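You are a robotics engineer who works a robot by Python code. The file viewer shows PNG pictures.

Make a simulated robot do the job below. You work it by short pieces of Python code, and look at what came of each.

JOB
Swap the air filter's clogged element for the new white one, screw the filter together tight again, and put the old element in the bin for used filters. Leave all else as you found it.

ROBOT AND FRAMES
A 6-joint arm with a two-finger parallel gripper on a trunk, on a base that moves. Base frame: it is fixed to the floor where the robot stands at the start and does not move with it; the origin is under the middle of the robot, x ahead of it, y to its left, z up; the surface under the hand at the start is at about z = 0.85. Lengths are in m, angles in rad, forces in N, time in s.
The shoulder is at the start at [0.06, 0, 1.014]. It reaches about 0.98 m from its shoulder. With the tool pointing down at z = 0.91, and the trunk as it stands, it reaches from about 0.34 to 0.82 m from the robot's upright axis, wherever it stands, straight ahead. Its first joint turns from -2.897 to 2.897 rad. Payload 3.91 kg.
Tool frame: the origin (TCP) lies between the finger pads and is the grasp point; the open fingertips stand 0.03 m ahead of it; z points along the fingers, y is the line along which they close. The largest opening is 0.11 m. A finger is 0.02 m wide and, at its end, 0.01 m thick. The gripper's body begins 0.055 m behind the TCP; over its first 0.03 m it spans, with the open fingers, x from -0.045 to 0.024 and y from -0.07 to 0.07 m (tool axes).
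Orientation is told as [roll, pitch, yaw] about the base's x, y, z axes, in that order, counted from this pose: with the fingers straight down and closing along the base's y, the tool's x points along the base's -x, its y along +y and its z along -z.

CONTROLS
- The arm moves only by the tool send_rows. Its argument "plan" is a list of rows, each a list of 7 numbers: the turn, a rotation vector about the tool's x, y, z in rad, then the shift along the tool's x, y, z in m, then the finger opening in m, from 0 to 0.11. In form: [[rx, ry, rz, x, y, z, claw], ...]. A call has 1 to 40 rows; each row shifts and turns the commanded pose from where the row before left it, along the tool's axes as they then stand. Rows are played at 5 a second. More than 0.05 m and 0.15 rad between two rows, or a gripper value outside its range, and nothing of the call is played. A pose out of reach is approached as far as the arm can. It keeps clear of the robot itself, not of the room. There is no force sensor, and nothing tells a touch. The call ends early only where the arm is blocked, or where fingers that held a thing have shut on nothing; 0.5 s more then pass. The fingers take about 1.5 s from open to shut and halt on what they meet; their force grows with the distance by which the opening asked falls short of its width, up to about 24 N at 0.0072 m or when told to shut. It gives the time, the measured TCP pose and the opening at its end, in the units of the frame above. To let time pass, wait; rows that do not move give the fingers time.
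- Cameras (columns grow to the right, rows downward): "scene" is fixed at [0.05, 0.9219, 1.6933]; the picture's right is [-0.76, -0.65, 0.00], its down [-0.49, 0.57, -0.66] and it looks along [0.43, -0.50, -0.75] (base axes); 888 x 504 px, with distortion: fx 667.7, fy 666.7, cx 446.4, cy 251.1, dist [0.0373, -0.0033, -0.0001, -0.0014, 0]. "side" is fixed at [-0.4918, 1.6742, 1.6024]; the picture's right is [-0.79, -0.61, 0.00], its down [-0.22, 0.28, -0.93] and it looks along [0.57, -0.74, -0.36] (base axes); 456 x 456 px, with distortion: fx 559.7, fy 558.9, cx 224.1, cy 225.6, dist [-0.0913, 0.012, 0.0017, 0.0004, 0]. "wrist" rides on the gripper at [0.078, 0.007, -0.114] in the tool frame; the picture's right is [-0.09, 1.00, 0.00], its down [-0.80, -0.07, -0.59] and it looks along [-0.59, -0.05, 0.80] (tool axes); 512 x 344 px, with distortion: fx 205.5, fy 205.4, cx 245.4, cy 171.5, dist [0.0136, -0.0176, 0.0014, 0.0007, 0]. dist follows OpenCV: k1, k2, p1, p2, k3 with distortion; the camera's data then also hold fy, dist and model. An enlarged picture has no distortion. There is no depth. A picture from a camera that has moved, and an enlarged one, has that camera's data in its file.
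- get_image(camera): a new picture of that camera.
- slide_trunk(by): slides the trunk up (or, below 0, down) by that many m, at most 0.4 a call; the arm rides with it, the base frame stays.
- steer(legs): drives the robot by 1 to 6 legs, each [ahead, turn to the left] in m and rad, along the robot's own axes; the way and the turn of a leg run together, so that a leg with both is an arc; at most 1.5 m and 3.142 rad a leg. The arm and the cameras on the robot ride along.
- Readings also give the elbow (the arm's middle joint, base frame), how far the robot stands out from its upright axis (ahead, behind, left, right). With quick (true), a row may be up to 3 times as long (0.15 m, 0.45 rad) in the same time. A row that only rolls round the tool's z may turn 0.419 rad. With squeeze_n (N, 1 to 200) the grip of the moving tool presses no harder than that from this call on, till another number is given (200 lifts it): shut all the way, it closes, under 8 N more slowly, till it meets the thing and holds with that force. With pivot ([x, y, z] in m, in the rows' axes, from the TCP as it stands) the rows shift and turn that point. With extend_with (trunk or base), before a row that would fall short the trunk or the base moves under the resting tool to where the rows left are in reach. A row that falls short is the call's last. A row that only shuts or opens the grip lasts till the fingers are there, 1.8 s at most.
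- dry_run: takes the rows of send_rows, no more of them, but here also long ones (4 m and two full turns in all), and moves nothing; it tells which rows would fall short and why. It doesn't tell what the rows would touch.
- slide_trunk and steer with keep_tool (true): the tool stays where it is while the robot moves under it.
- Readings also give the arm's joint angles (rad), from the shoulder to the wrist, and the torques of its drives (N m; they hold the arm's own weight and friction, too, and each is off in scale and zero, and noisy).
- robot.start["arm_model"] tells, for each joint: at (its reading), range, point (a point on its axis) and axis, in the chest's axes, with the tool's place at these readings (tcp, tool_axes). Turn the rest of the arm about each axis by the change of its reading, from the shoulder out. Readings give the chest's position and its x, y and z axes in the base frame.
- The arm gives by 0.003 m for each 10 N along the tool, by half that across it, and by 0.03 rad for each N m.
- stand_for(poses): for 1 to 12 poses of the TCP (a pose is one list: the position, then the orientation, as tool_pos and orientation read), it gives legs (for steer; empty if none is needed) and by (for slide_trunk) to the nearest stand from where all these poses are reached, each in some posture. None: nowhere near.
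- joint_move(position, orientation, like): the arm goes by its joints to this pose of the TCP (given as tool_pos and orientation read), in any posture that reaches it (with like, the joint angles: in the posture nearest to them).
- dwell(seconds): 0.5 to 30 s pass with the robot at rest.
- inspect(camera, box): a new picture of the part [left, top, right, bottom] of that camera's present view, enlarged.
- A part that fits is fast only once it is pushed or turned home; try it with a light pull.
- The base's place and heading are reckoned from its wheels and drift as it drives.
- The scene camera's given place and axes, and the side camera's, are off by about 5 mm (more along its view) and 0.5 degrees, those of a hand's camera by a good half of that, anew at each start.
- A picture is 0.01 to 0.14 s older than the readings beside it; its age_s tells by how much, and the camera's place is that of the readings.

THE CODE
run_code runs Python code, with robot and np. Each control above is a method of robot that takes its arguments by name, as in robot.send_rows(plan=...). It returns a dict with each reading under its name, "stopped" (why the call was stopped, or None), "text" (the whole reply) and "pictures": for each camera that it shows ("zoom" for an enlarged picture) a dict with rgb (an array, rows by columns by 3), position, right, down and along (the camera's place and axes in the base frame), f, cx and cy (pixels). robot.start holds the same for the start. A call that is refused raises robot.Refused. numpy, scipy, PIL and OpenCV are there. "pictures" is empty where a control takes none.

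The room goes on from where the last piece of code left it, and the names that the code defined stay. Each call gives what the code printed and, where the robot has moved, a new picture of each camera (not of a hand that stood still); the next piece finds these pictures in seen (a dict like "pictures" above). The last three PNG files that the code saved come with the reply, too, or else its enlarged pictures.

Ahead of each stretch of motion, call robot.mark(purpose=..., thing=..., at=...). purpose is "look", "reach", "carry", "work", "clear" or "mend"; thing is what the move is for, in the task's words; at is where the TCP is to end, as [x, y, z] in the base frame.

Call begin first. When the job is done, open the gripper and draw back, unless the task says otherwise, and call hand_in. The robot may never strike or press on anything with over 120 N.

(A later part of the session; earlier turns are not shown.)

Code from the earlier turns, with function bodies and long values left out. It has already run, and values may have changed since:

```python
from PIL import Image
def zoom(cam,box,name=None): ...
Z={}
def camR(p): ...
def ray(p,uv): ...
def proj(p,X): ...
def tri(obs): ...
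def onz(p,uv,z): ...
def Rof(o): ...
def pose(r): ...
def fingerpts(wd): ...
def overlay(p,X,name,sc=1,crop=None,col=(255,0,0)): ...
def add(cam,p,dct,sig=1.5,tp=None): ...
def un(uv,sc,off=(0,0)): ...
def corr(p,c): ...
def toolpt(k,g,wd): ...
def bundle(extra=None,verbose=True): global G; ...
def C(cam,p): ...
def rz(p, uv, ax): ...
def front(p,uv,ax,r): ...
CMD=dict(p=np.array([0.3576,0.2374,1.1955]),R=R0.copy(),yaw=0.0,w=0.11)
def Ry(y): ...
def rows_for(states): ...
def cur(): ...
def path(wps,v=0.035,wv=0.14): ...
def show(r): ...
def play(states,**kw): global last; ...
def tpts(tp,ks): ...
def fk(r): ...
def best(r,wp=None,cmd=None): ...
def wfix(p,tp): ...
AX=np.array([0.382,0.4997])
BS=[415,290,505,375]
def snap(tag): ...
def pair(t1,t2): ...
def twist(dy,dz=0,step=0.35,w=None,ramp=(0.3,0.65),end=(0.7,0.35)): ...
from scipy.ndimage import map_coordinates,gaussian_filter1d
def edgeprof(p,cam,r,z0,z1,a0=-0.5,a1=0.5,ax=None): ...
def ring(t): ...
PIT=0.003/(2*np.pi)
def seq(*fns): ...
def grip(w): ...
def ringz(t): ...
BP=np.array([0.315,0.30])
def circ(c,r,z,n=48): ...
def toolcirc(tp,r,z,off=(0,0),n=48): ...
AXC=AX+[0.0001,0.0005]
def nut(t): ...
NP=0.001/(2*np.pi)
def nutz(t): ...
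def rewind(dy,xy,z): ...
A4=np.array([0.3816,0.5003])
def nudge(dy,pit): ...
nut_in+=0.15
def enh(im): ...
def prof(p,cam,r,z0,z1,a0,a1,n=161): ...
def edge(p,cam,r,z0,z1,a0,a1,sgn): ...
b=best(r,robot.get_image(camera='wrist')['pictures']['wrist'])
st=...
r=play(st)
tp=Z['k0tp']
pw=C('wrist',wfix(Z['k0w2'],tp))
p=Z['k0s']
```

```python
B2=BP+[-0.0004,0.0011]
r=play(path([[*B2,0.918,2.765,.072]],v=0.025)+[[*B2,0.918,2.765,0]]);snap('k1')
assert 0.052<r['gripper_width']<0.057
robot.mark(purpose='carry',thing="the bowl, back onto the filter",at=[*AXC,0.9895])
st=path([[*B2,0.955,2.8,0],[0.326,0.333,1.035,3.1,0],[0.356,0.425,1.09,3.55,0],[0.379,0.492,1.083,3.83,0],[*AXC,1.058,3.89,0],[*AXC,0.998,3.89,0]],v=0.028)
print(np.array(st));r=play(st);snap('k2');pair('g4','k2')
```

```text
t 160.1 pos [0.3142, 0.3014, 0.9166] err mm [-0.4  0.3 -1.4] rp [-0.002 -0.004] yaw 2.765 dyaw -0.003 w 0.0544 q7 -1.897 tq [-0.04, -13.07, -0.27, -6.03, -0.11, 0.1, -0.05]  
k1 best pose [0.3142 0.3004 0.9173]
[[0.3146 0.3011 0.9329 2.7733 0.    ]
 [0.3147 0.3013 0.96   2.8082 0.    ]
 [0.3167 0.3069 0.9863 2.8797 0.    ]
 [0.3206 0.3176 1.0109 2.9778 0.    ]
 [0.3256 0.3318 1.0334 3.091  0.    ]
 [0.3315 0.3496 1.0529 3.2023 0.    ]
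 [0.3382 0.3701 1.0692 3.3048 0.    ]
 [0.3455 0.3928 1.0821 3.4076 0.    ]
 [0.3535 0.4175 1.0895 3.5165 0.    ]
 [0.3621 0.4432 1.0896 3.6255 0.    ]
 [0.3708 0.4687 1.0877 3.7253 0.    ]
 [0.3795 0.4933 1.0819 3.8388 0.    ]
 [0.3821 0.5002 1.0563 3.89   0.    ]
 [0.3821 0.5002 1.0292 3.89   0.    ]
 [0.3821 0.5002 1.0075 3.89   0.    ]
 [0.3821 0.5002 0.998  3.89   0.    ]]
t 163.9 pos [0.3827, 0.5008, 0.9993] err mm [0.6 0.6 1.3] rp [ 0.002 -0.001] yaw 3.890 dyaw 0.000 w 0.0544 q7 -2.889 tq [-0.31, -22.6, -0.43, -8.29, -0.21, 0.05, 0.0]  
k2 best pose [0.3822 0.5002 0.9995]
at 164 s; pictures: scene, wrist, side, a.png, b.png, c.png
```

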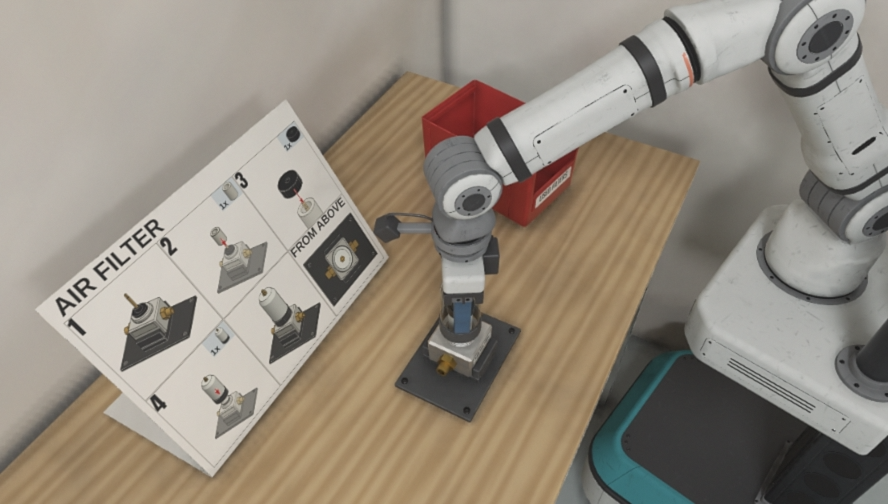

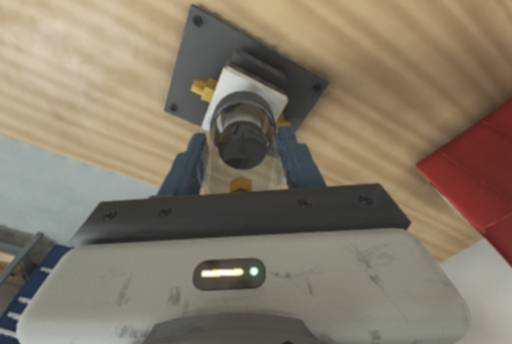

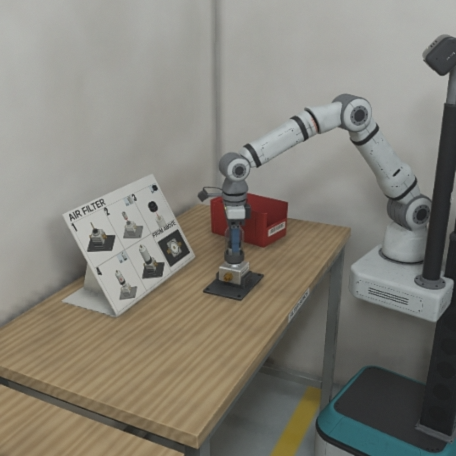

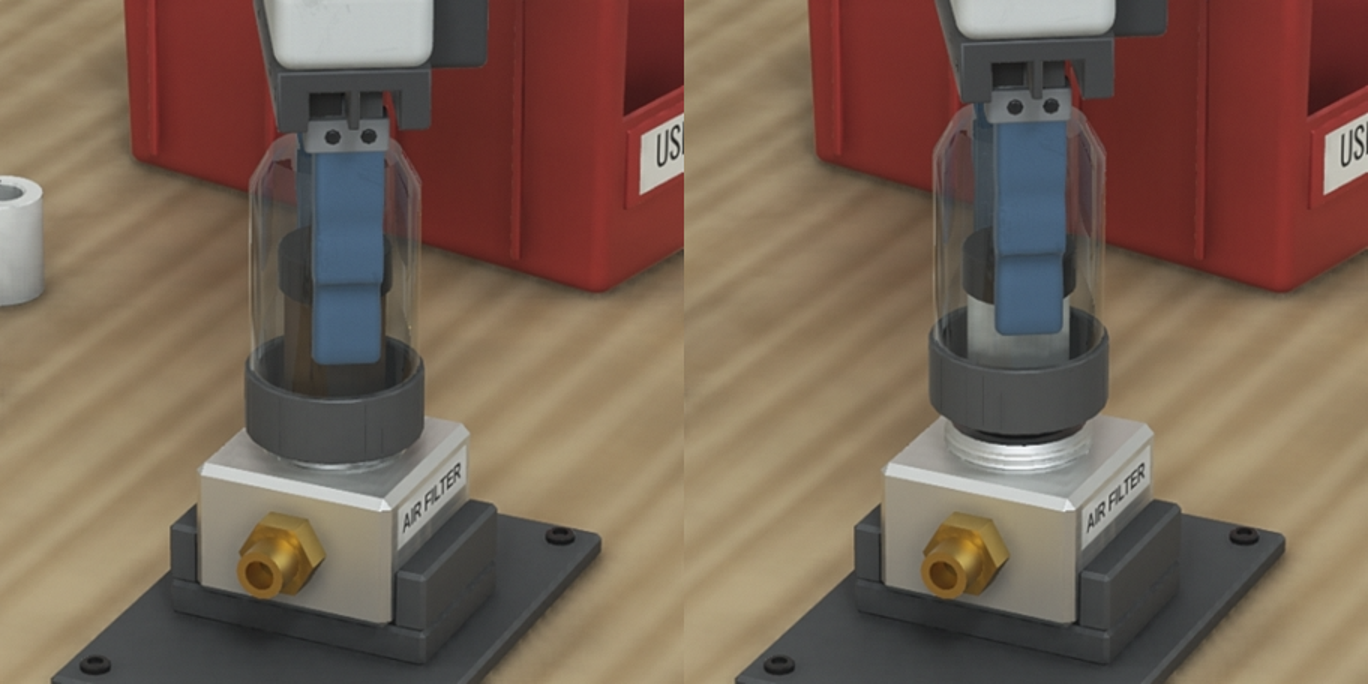

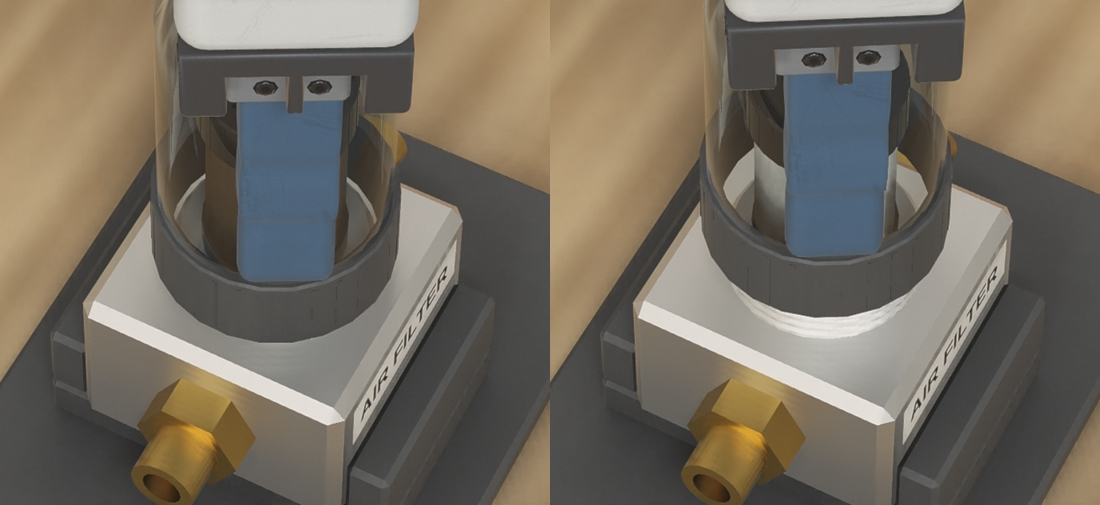

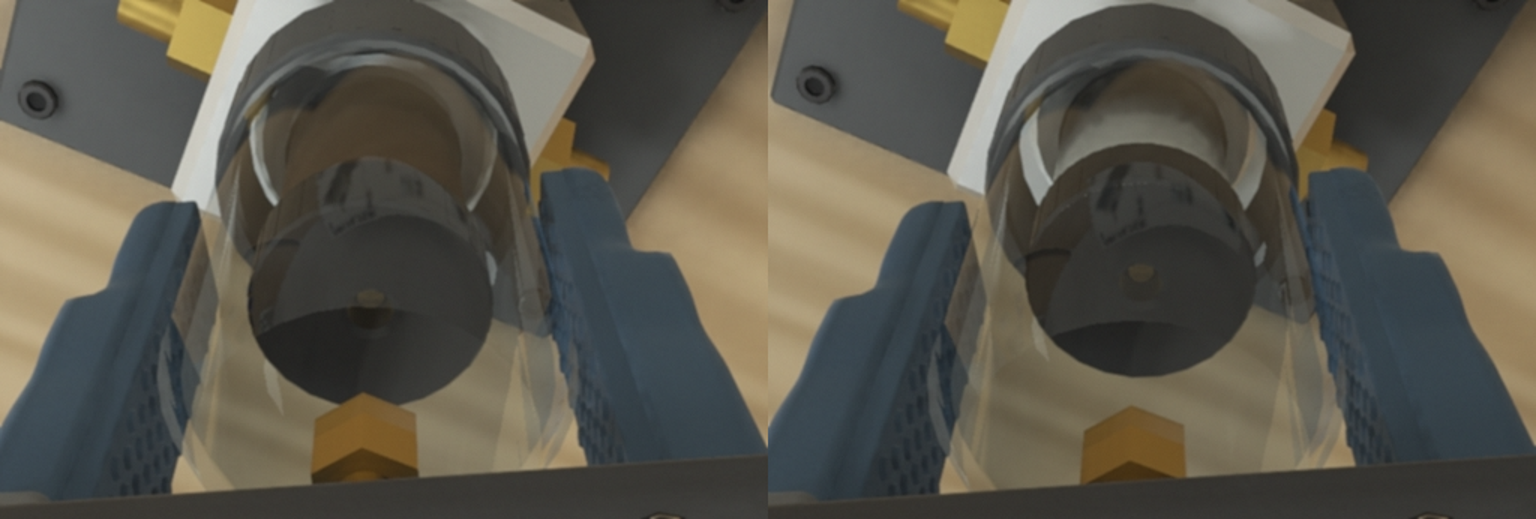

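```python
r=play([[*AXC,z,3.89,0] for z in(0.995,0.9915,0.989,0.9873)]);snap('k3');ring('k3')
if ringz('k3')<0.9242:
    robot.mark(purpose='work',thing="screw the bowl tight",at=[*AXC,0.983])
    r=play(twist(-5.76,-PIT*5.76,ramp=(.2,.4,.7),step=.4));bowl_in=5.76;snap('k4');ring('k4');print(.9232-PIT*bowl_in);pair('k3','k4')
else: pair('g4','k3')
```

```text
t 164.8 pos [0.3809, 0.4998, 0.9895] err mm [-1.2 -0.4  2.2] rp [0.    0.001] yaw 3.890 dyaw 0.000 w 0.0548 q7 -2.889 tq [-0.26, -20.03, -0.47, -6.85, 0.29, 0.31, -0.12]  
k3 best pose [0.3822 0.4998 0.9892]
k3 ring [(0.9232, 6.96), (0.9123, 1.44), (0.9221, 0.35)] [(0.91435, 4.63), (0.92235, 3.96), (0.90965, 3.74)]
t 168.8 pos [0.3821, 0.5015, 0.9863] err mm [0.  1.3 1.8] rp [-0.001 -0.002] yaw -1.870 dyaw -0.003 w 0.0546 q7 2.873 tq [-0.26, -19.68, -0.46, -6.29, -0.09, -0.21, 0.01]  
k4 best pose [0.3822 0.5008 0.9865]
k4 ring [(0.92045, 4.53), (0.9123, 1.85), (0.91015, 0.54)] [(0.91435, 6.36), (0.90965, 3.64), (0.9195, 2.11)]
0.9204498025833721
at 169 s; pictures: scene, wrist, side, a.png, b.png, c.png
```

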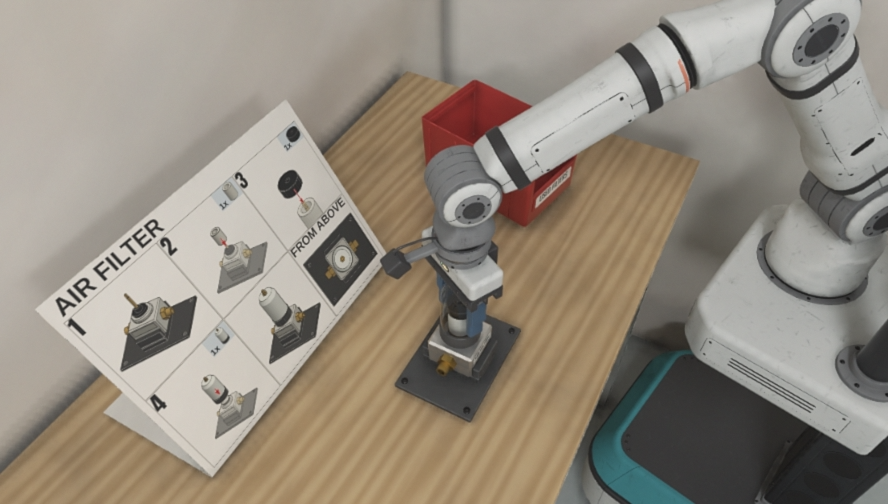

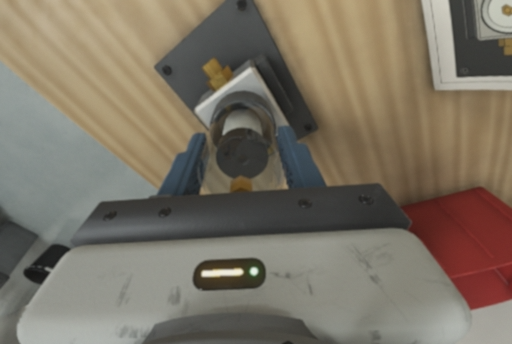

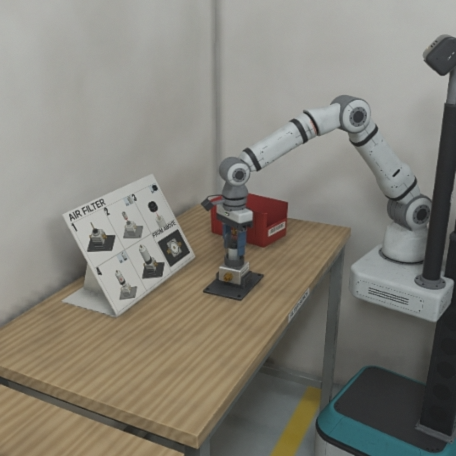

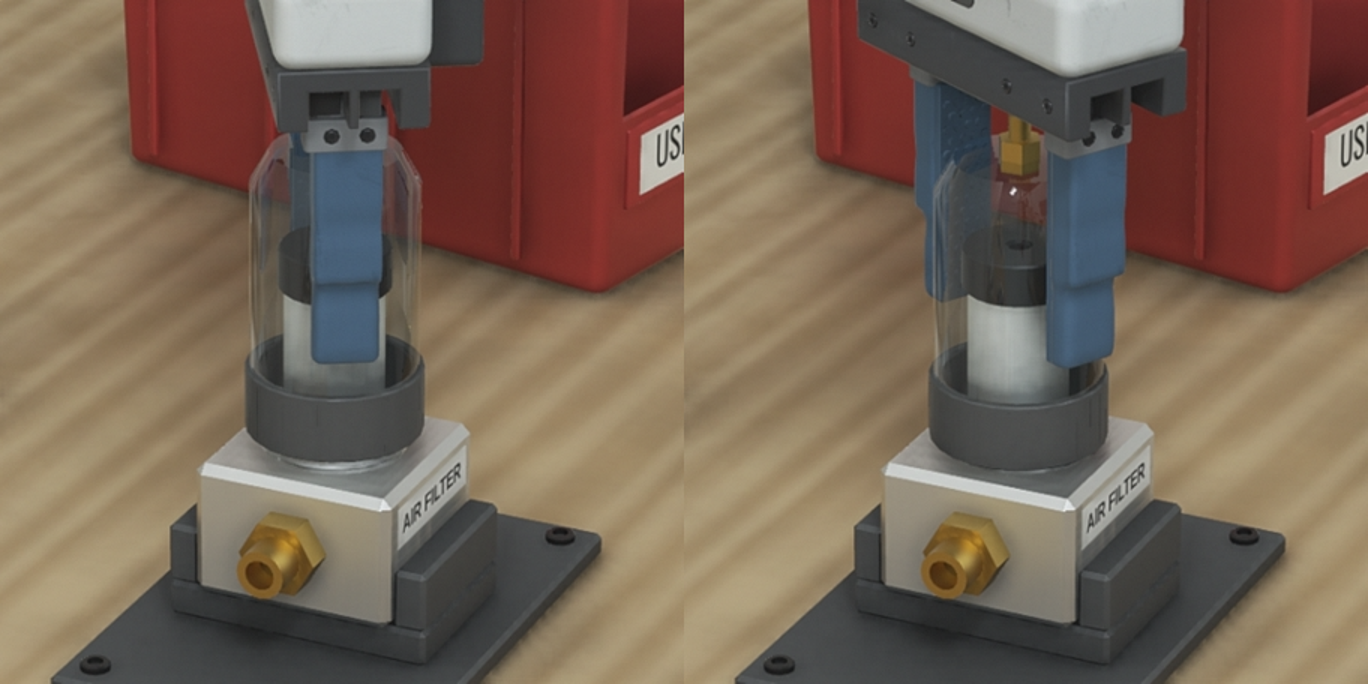

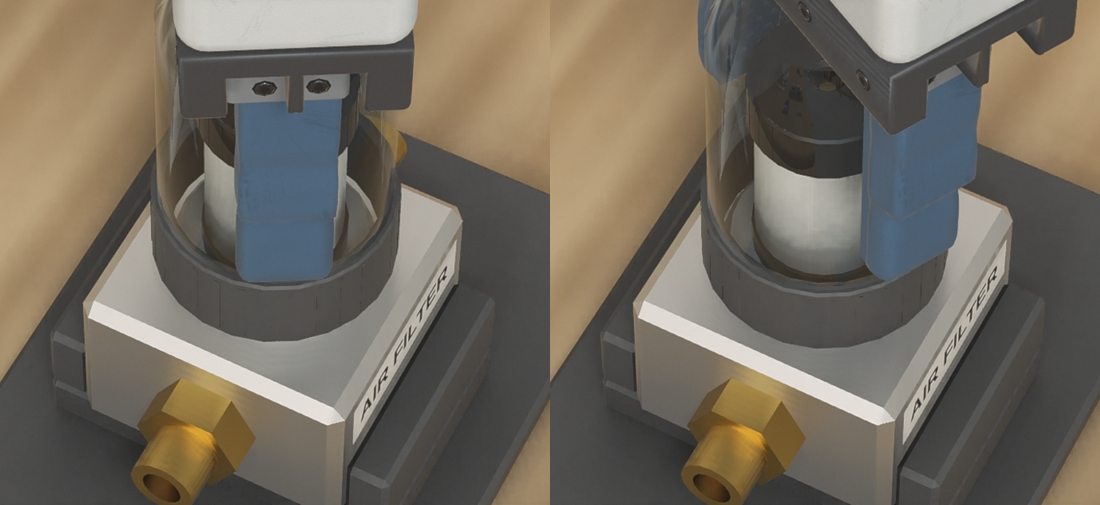

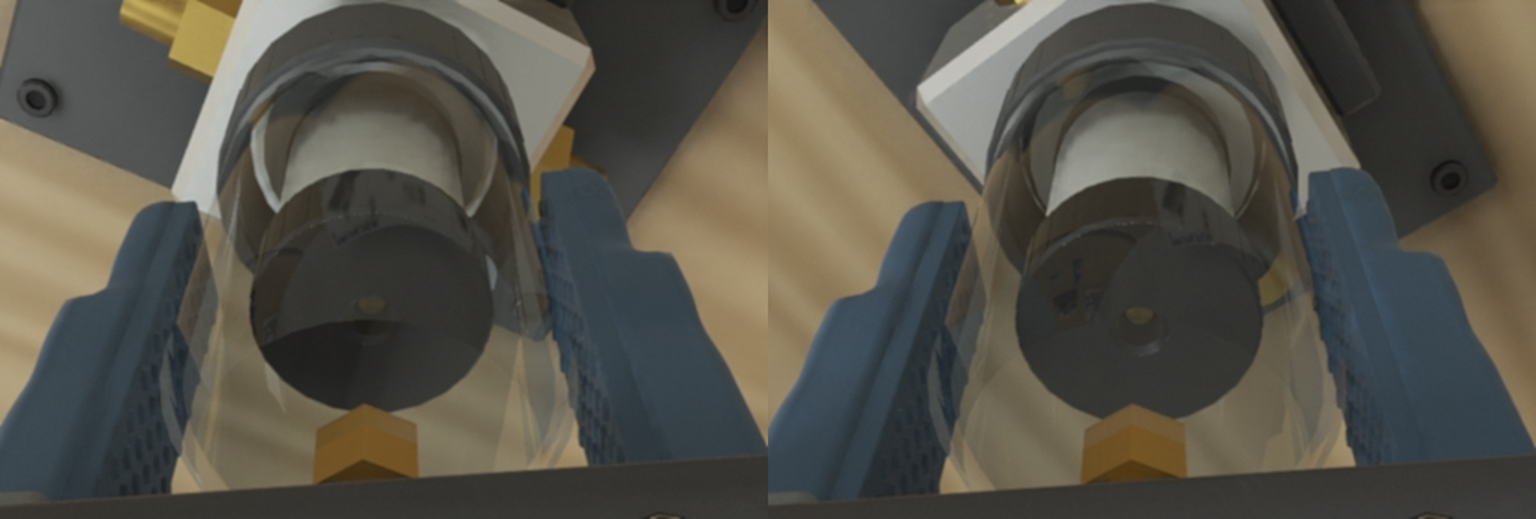

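```python
r=play(seq(lambda:grip(0.068),lambda:rewind(5.76,AXC,0.9895-PIT*bowl_in),lambda:grip(0),lambda:twist(-5.76,-PIT*5.76,step=.41)));bowl_in+=5.76
snap('k5');ring('k5');print(.9232-PIT*bowl_in)
if not r['stopped'] and abs(ringz('k5')-(.9232-PIT*bowl_in))<0.0003:
    r=play(seq(lambda:grip(0.068),lambda:rewind(2.094,AXC,0.9897-PIT*bowl_in),lambda:grip(0),lambda:twist(-0.95,-PIT*0.95,step=.2)));bowl_in+=0.95
    snap('k6');ring('k6');print(.9232-PIT*bowl_in,bowl_in/2/np.pi);pair('g0','k6')
    for t in('g0','g1','k3','k4','k5','k6'): print(t,edge(Z[t+'s'],'scene',.029,.915,.925,-.524,.524,-1))
```

```text
t 177.6 pos [0.3817, 0.5001, 0.9842] err mm [-0.4 -0.1  0.2] rp [ 0.002 -0.001] yaw -1.870 dyaw -0.006 w 0.0546 q7 2.875 tq [-0.15, -20.1, -0.48, -7.05, -0.1, -0.03, -0.01]  
k5 best pose [0.3823 0.4999 0.984 ]
k5 ring [(0.9177, 4.03), (0.9123, 2.03), (0.9189, 0.19)] [(0.9144, 8.07), (0.90965, 3.66), (0.91675, 1.32)]
0.9176996051667441
t 182.6 pos [0.3822, 0.5007, 0.9823] err mm [ 0.1  0.5 -1.4] rp [ 0.003 -0.002] yaw -0.726 dyaw 0.012 w 0.0546 q7 1.716 tq [0.32, -21.27, 0.04, -7.72, 0.03, -0.05, 0.27]  
k6 best pose [0.382  0.4997 0.9823]
k6 ring [(0.9173, 3.92), (0.9123, 2.06), (0.91845, 0.22)] [(0.9144, 7.96), (0.90965, 3.66), (0.91635, 1.21)]
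0.9172460135789322 1.9846621403559348
g0 917.211
g1 918.718
k3 923.219
k4 920.473
k5 917.721
k6 917.275
at 183 s; pictures: scene, wrist, side, a.png, b.png, c.png
```

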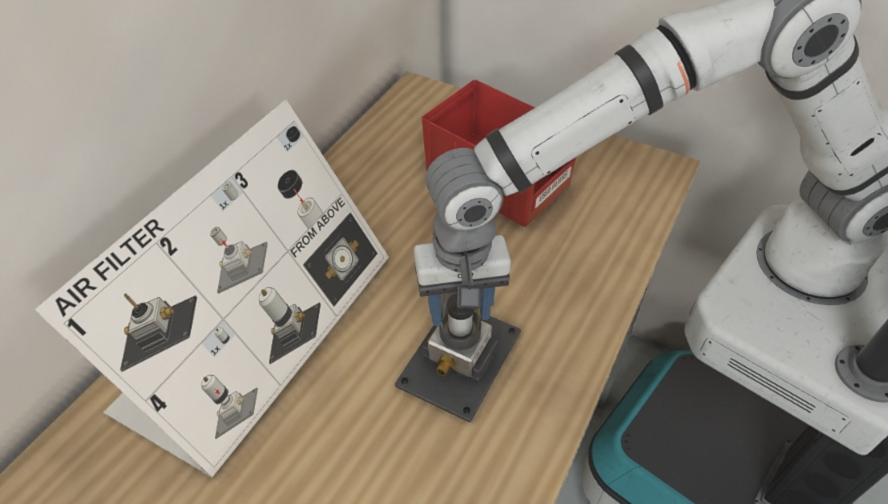

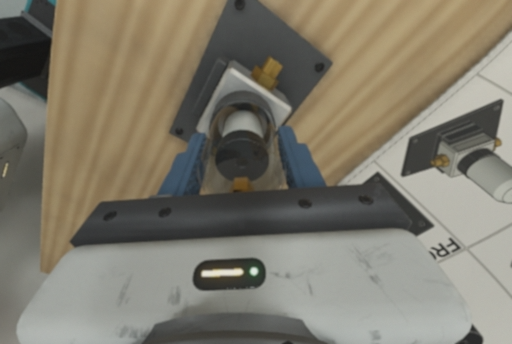

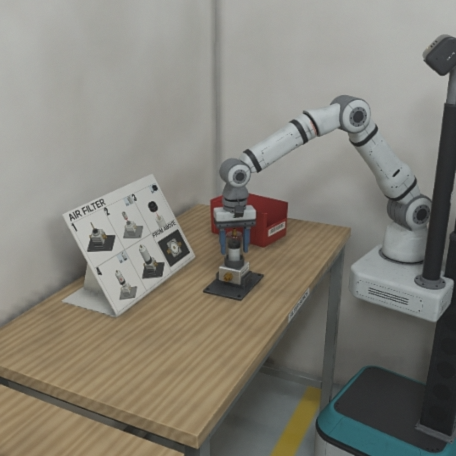

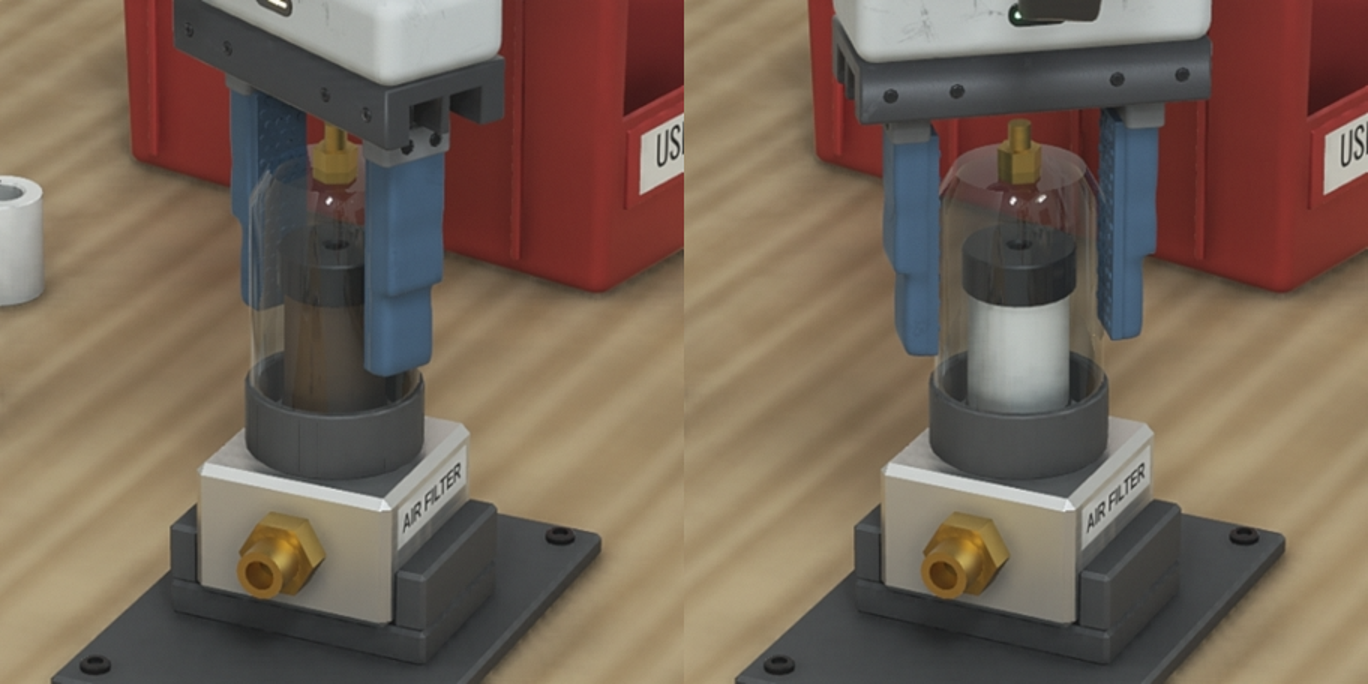

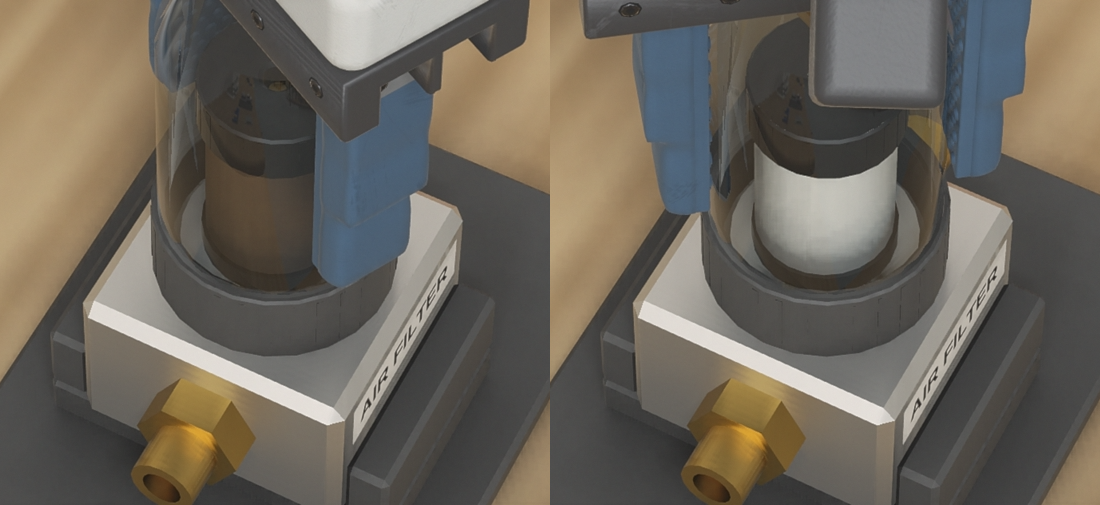

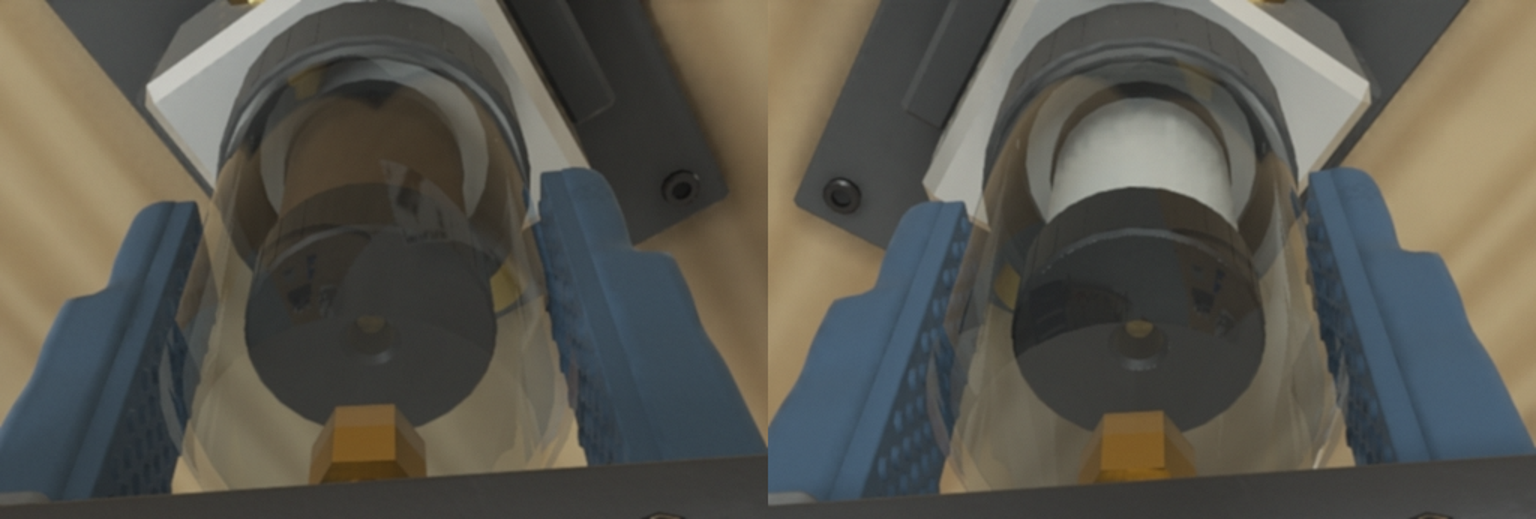

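```python
r=play(nudge(-0.21,PIT));bowl_in+=0.21
snap('k7');print(bowl_in/2/np.pi)
for t in('g0','k6','k7'): print(t,edge(Z[t+'s'],'scene',.029,.915,.925,-.524,.524,-1))
pair('k6','k7')
```

```text
t 183.3 pos [0.3825, 0.5005, 0.9821] err mm [ 0.4  0.3 -1.5] rp [ 0.    -0.005] yaw -0.936 dyaw 0.027 w 0.0546 q7 1.913 tq [0.34, -21.91, -0.24, -8.11, 0.41, -0.03, 0.81]  
k7 best pose [0.3827 0.4998 0.9817]
2.018084678405233
g0 917.211
k6 917.275
k7 917.208
at 183 s; pictures: scene, wrist, side, a.png, b.png, c.png
```

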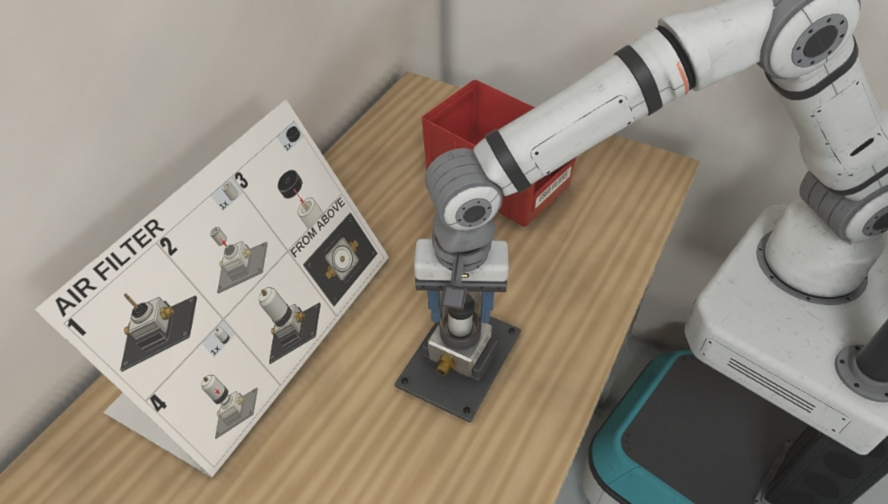

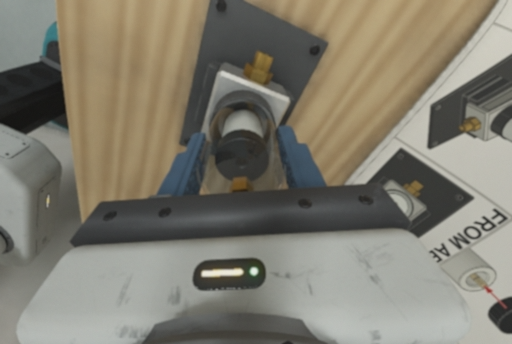

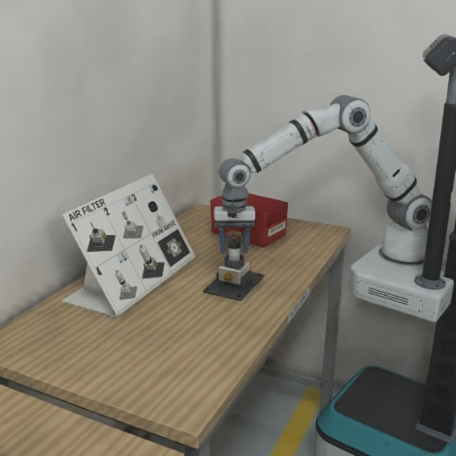

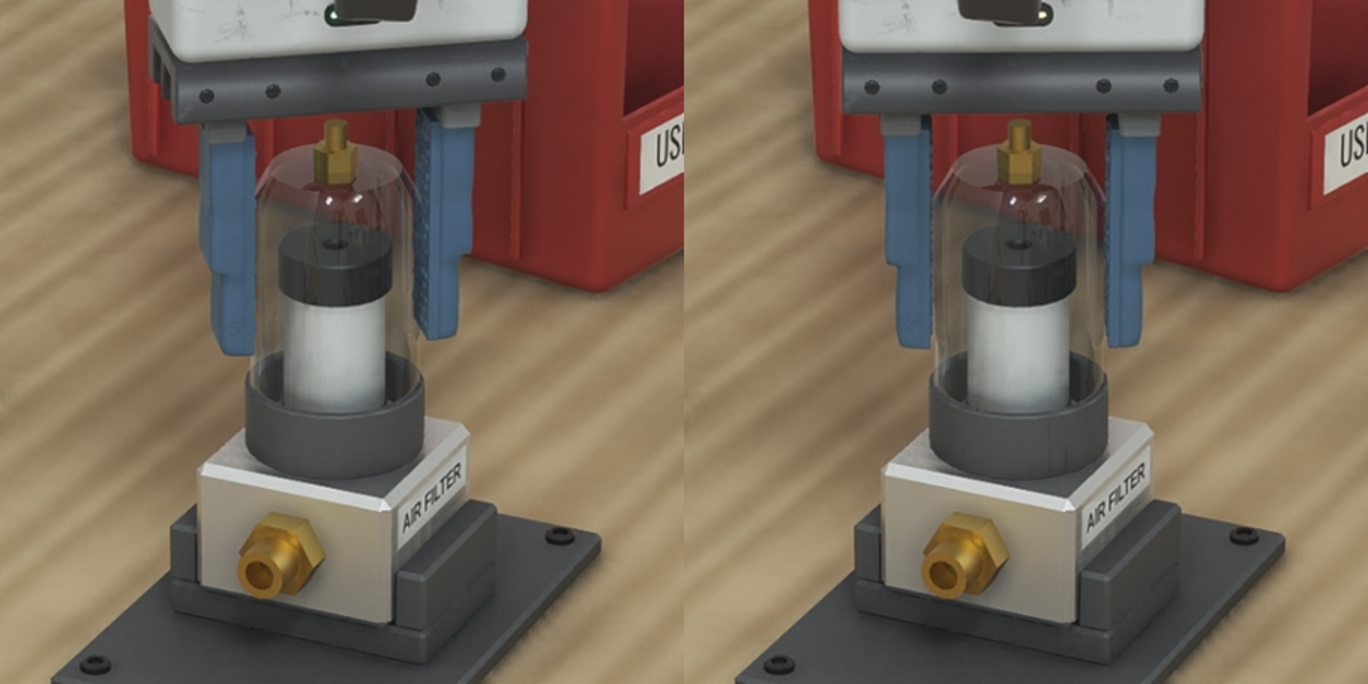

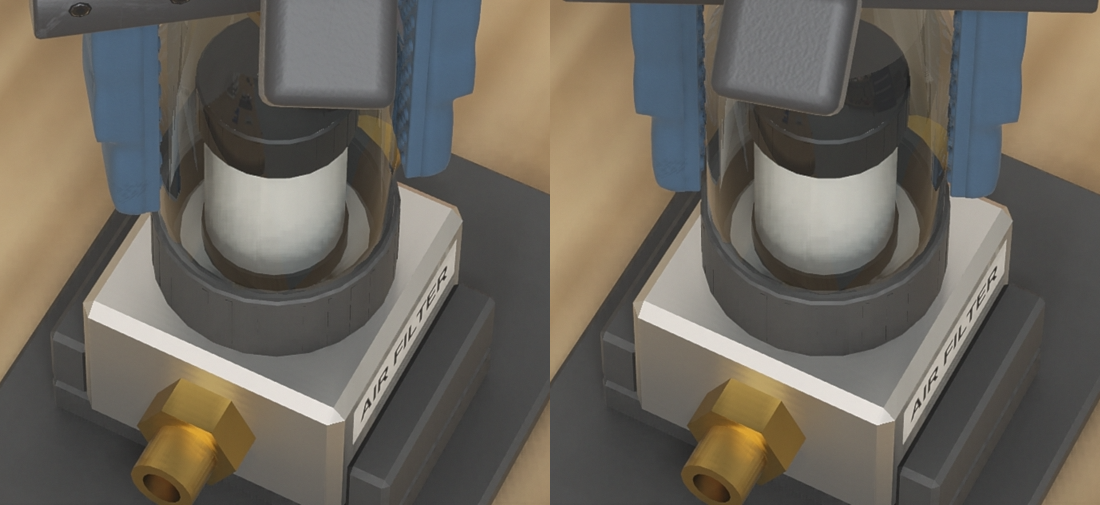

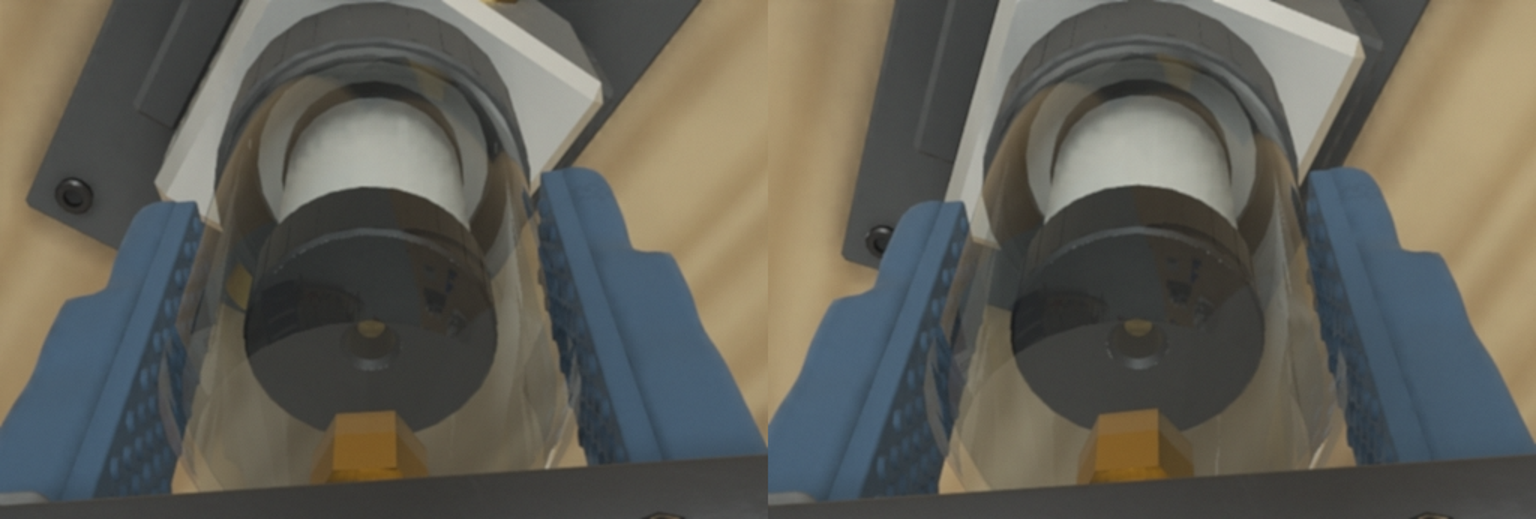

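```python
robot.mark(purpose='clear',thing="the air filter",at=[0.36,0.44,1.18])
y=CMD['yaw']
r=play(seq(lambda:grip(0.08),lambda:path([[*AXC,1.03,y,.095],[*AXC,1.075,y,.11],[0.36,0.44,1.18,y,.11]],v=0.032)))
snap('end');print(edge(Z['ends'],'scene',.029,.915,.925,-.524,.524,-1),edge(Z['g0s'],'scene',.029,.915,.925,-.524,.524,-1))
Image.fromarray(Z['endd']['rgb']).resize((912,912),Image.BICUBIC).save('a.png')
p=zoom('scene',[390,60,710,240]);Image.fromarray(np.vstack([Z['sb']['rgb'],p['rgb']])).save('b.png')
n=robot.get_image(camera='scene')['pictures']['scene']['rgb'];Image.fromarray(np.clip(np.abs(n.astype(int)-robot.start['pictures']['scene']['rgb'])*3,0,255).astype(np.uint8)).save('c.png')
```

```text
t 186.1 pos [0.3595, 0.4415, 1.1785] err mm [-0.5  1.5 -1.5] rp [-0.001  0.004] yaw -0.936 dyaw 0.001 w 0.1097 q7 1.906 tq [-0.71, -16.86, -0.21, -8.83, -0.18, 0.06, 0.05]  
end best pose [0.3602 0.4401 1.1792]
917.21 917.211
at 186 s; pictures: scene, wrist, side, a.png, b.png, c.png
```

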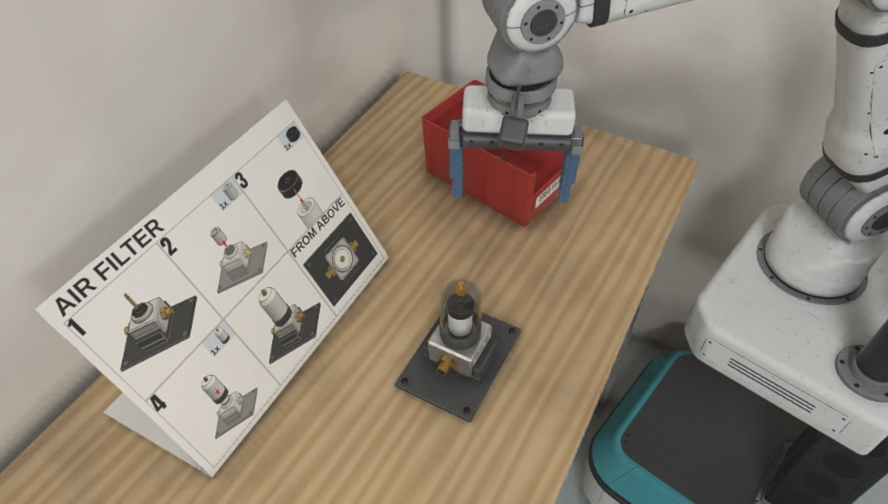

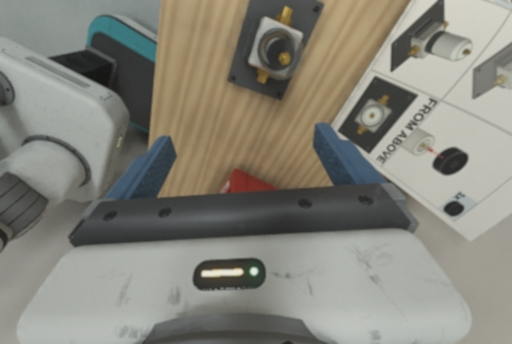

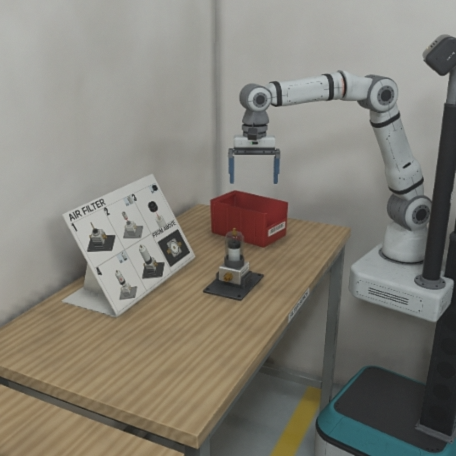

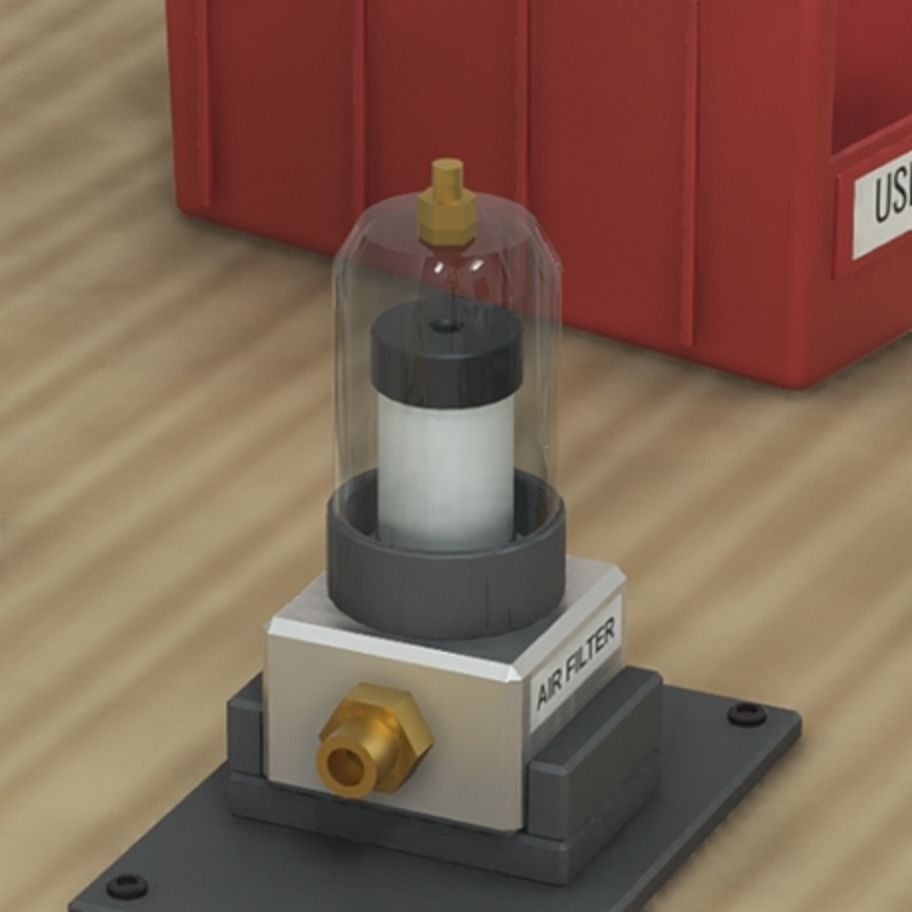

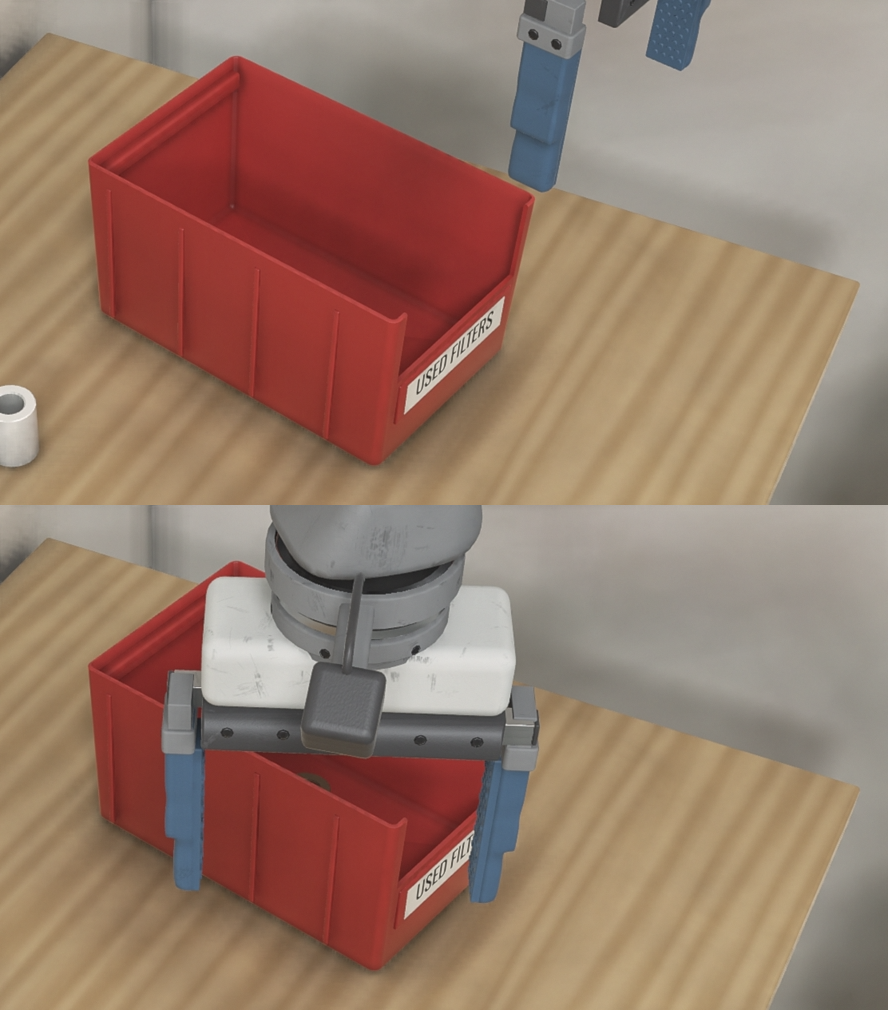

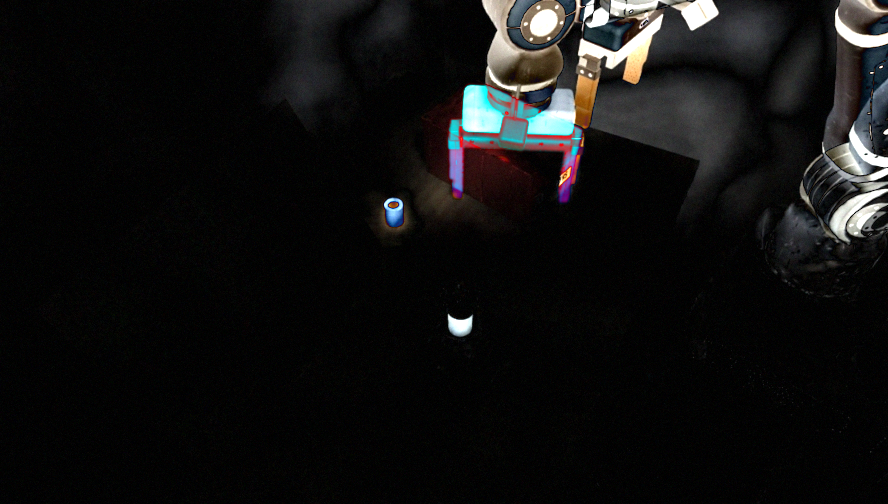

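Request:
hand_in()

```text
Handed in.
```

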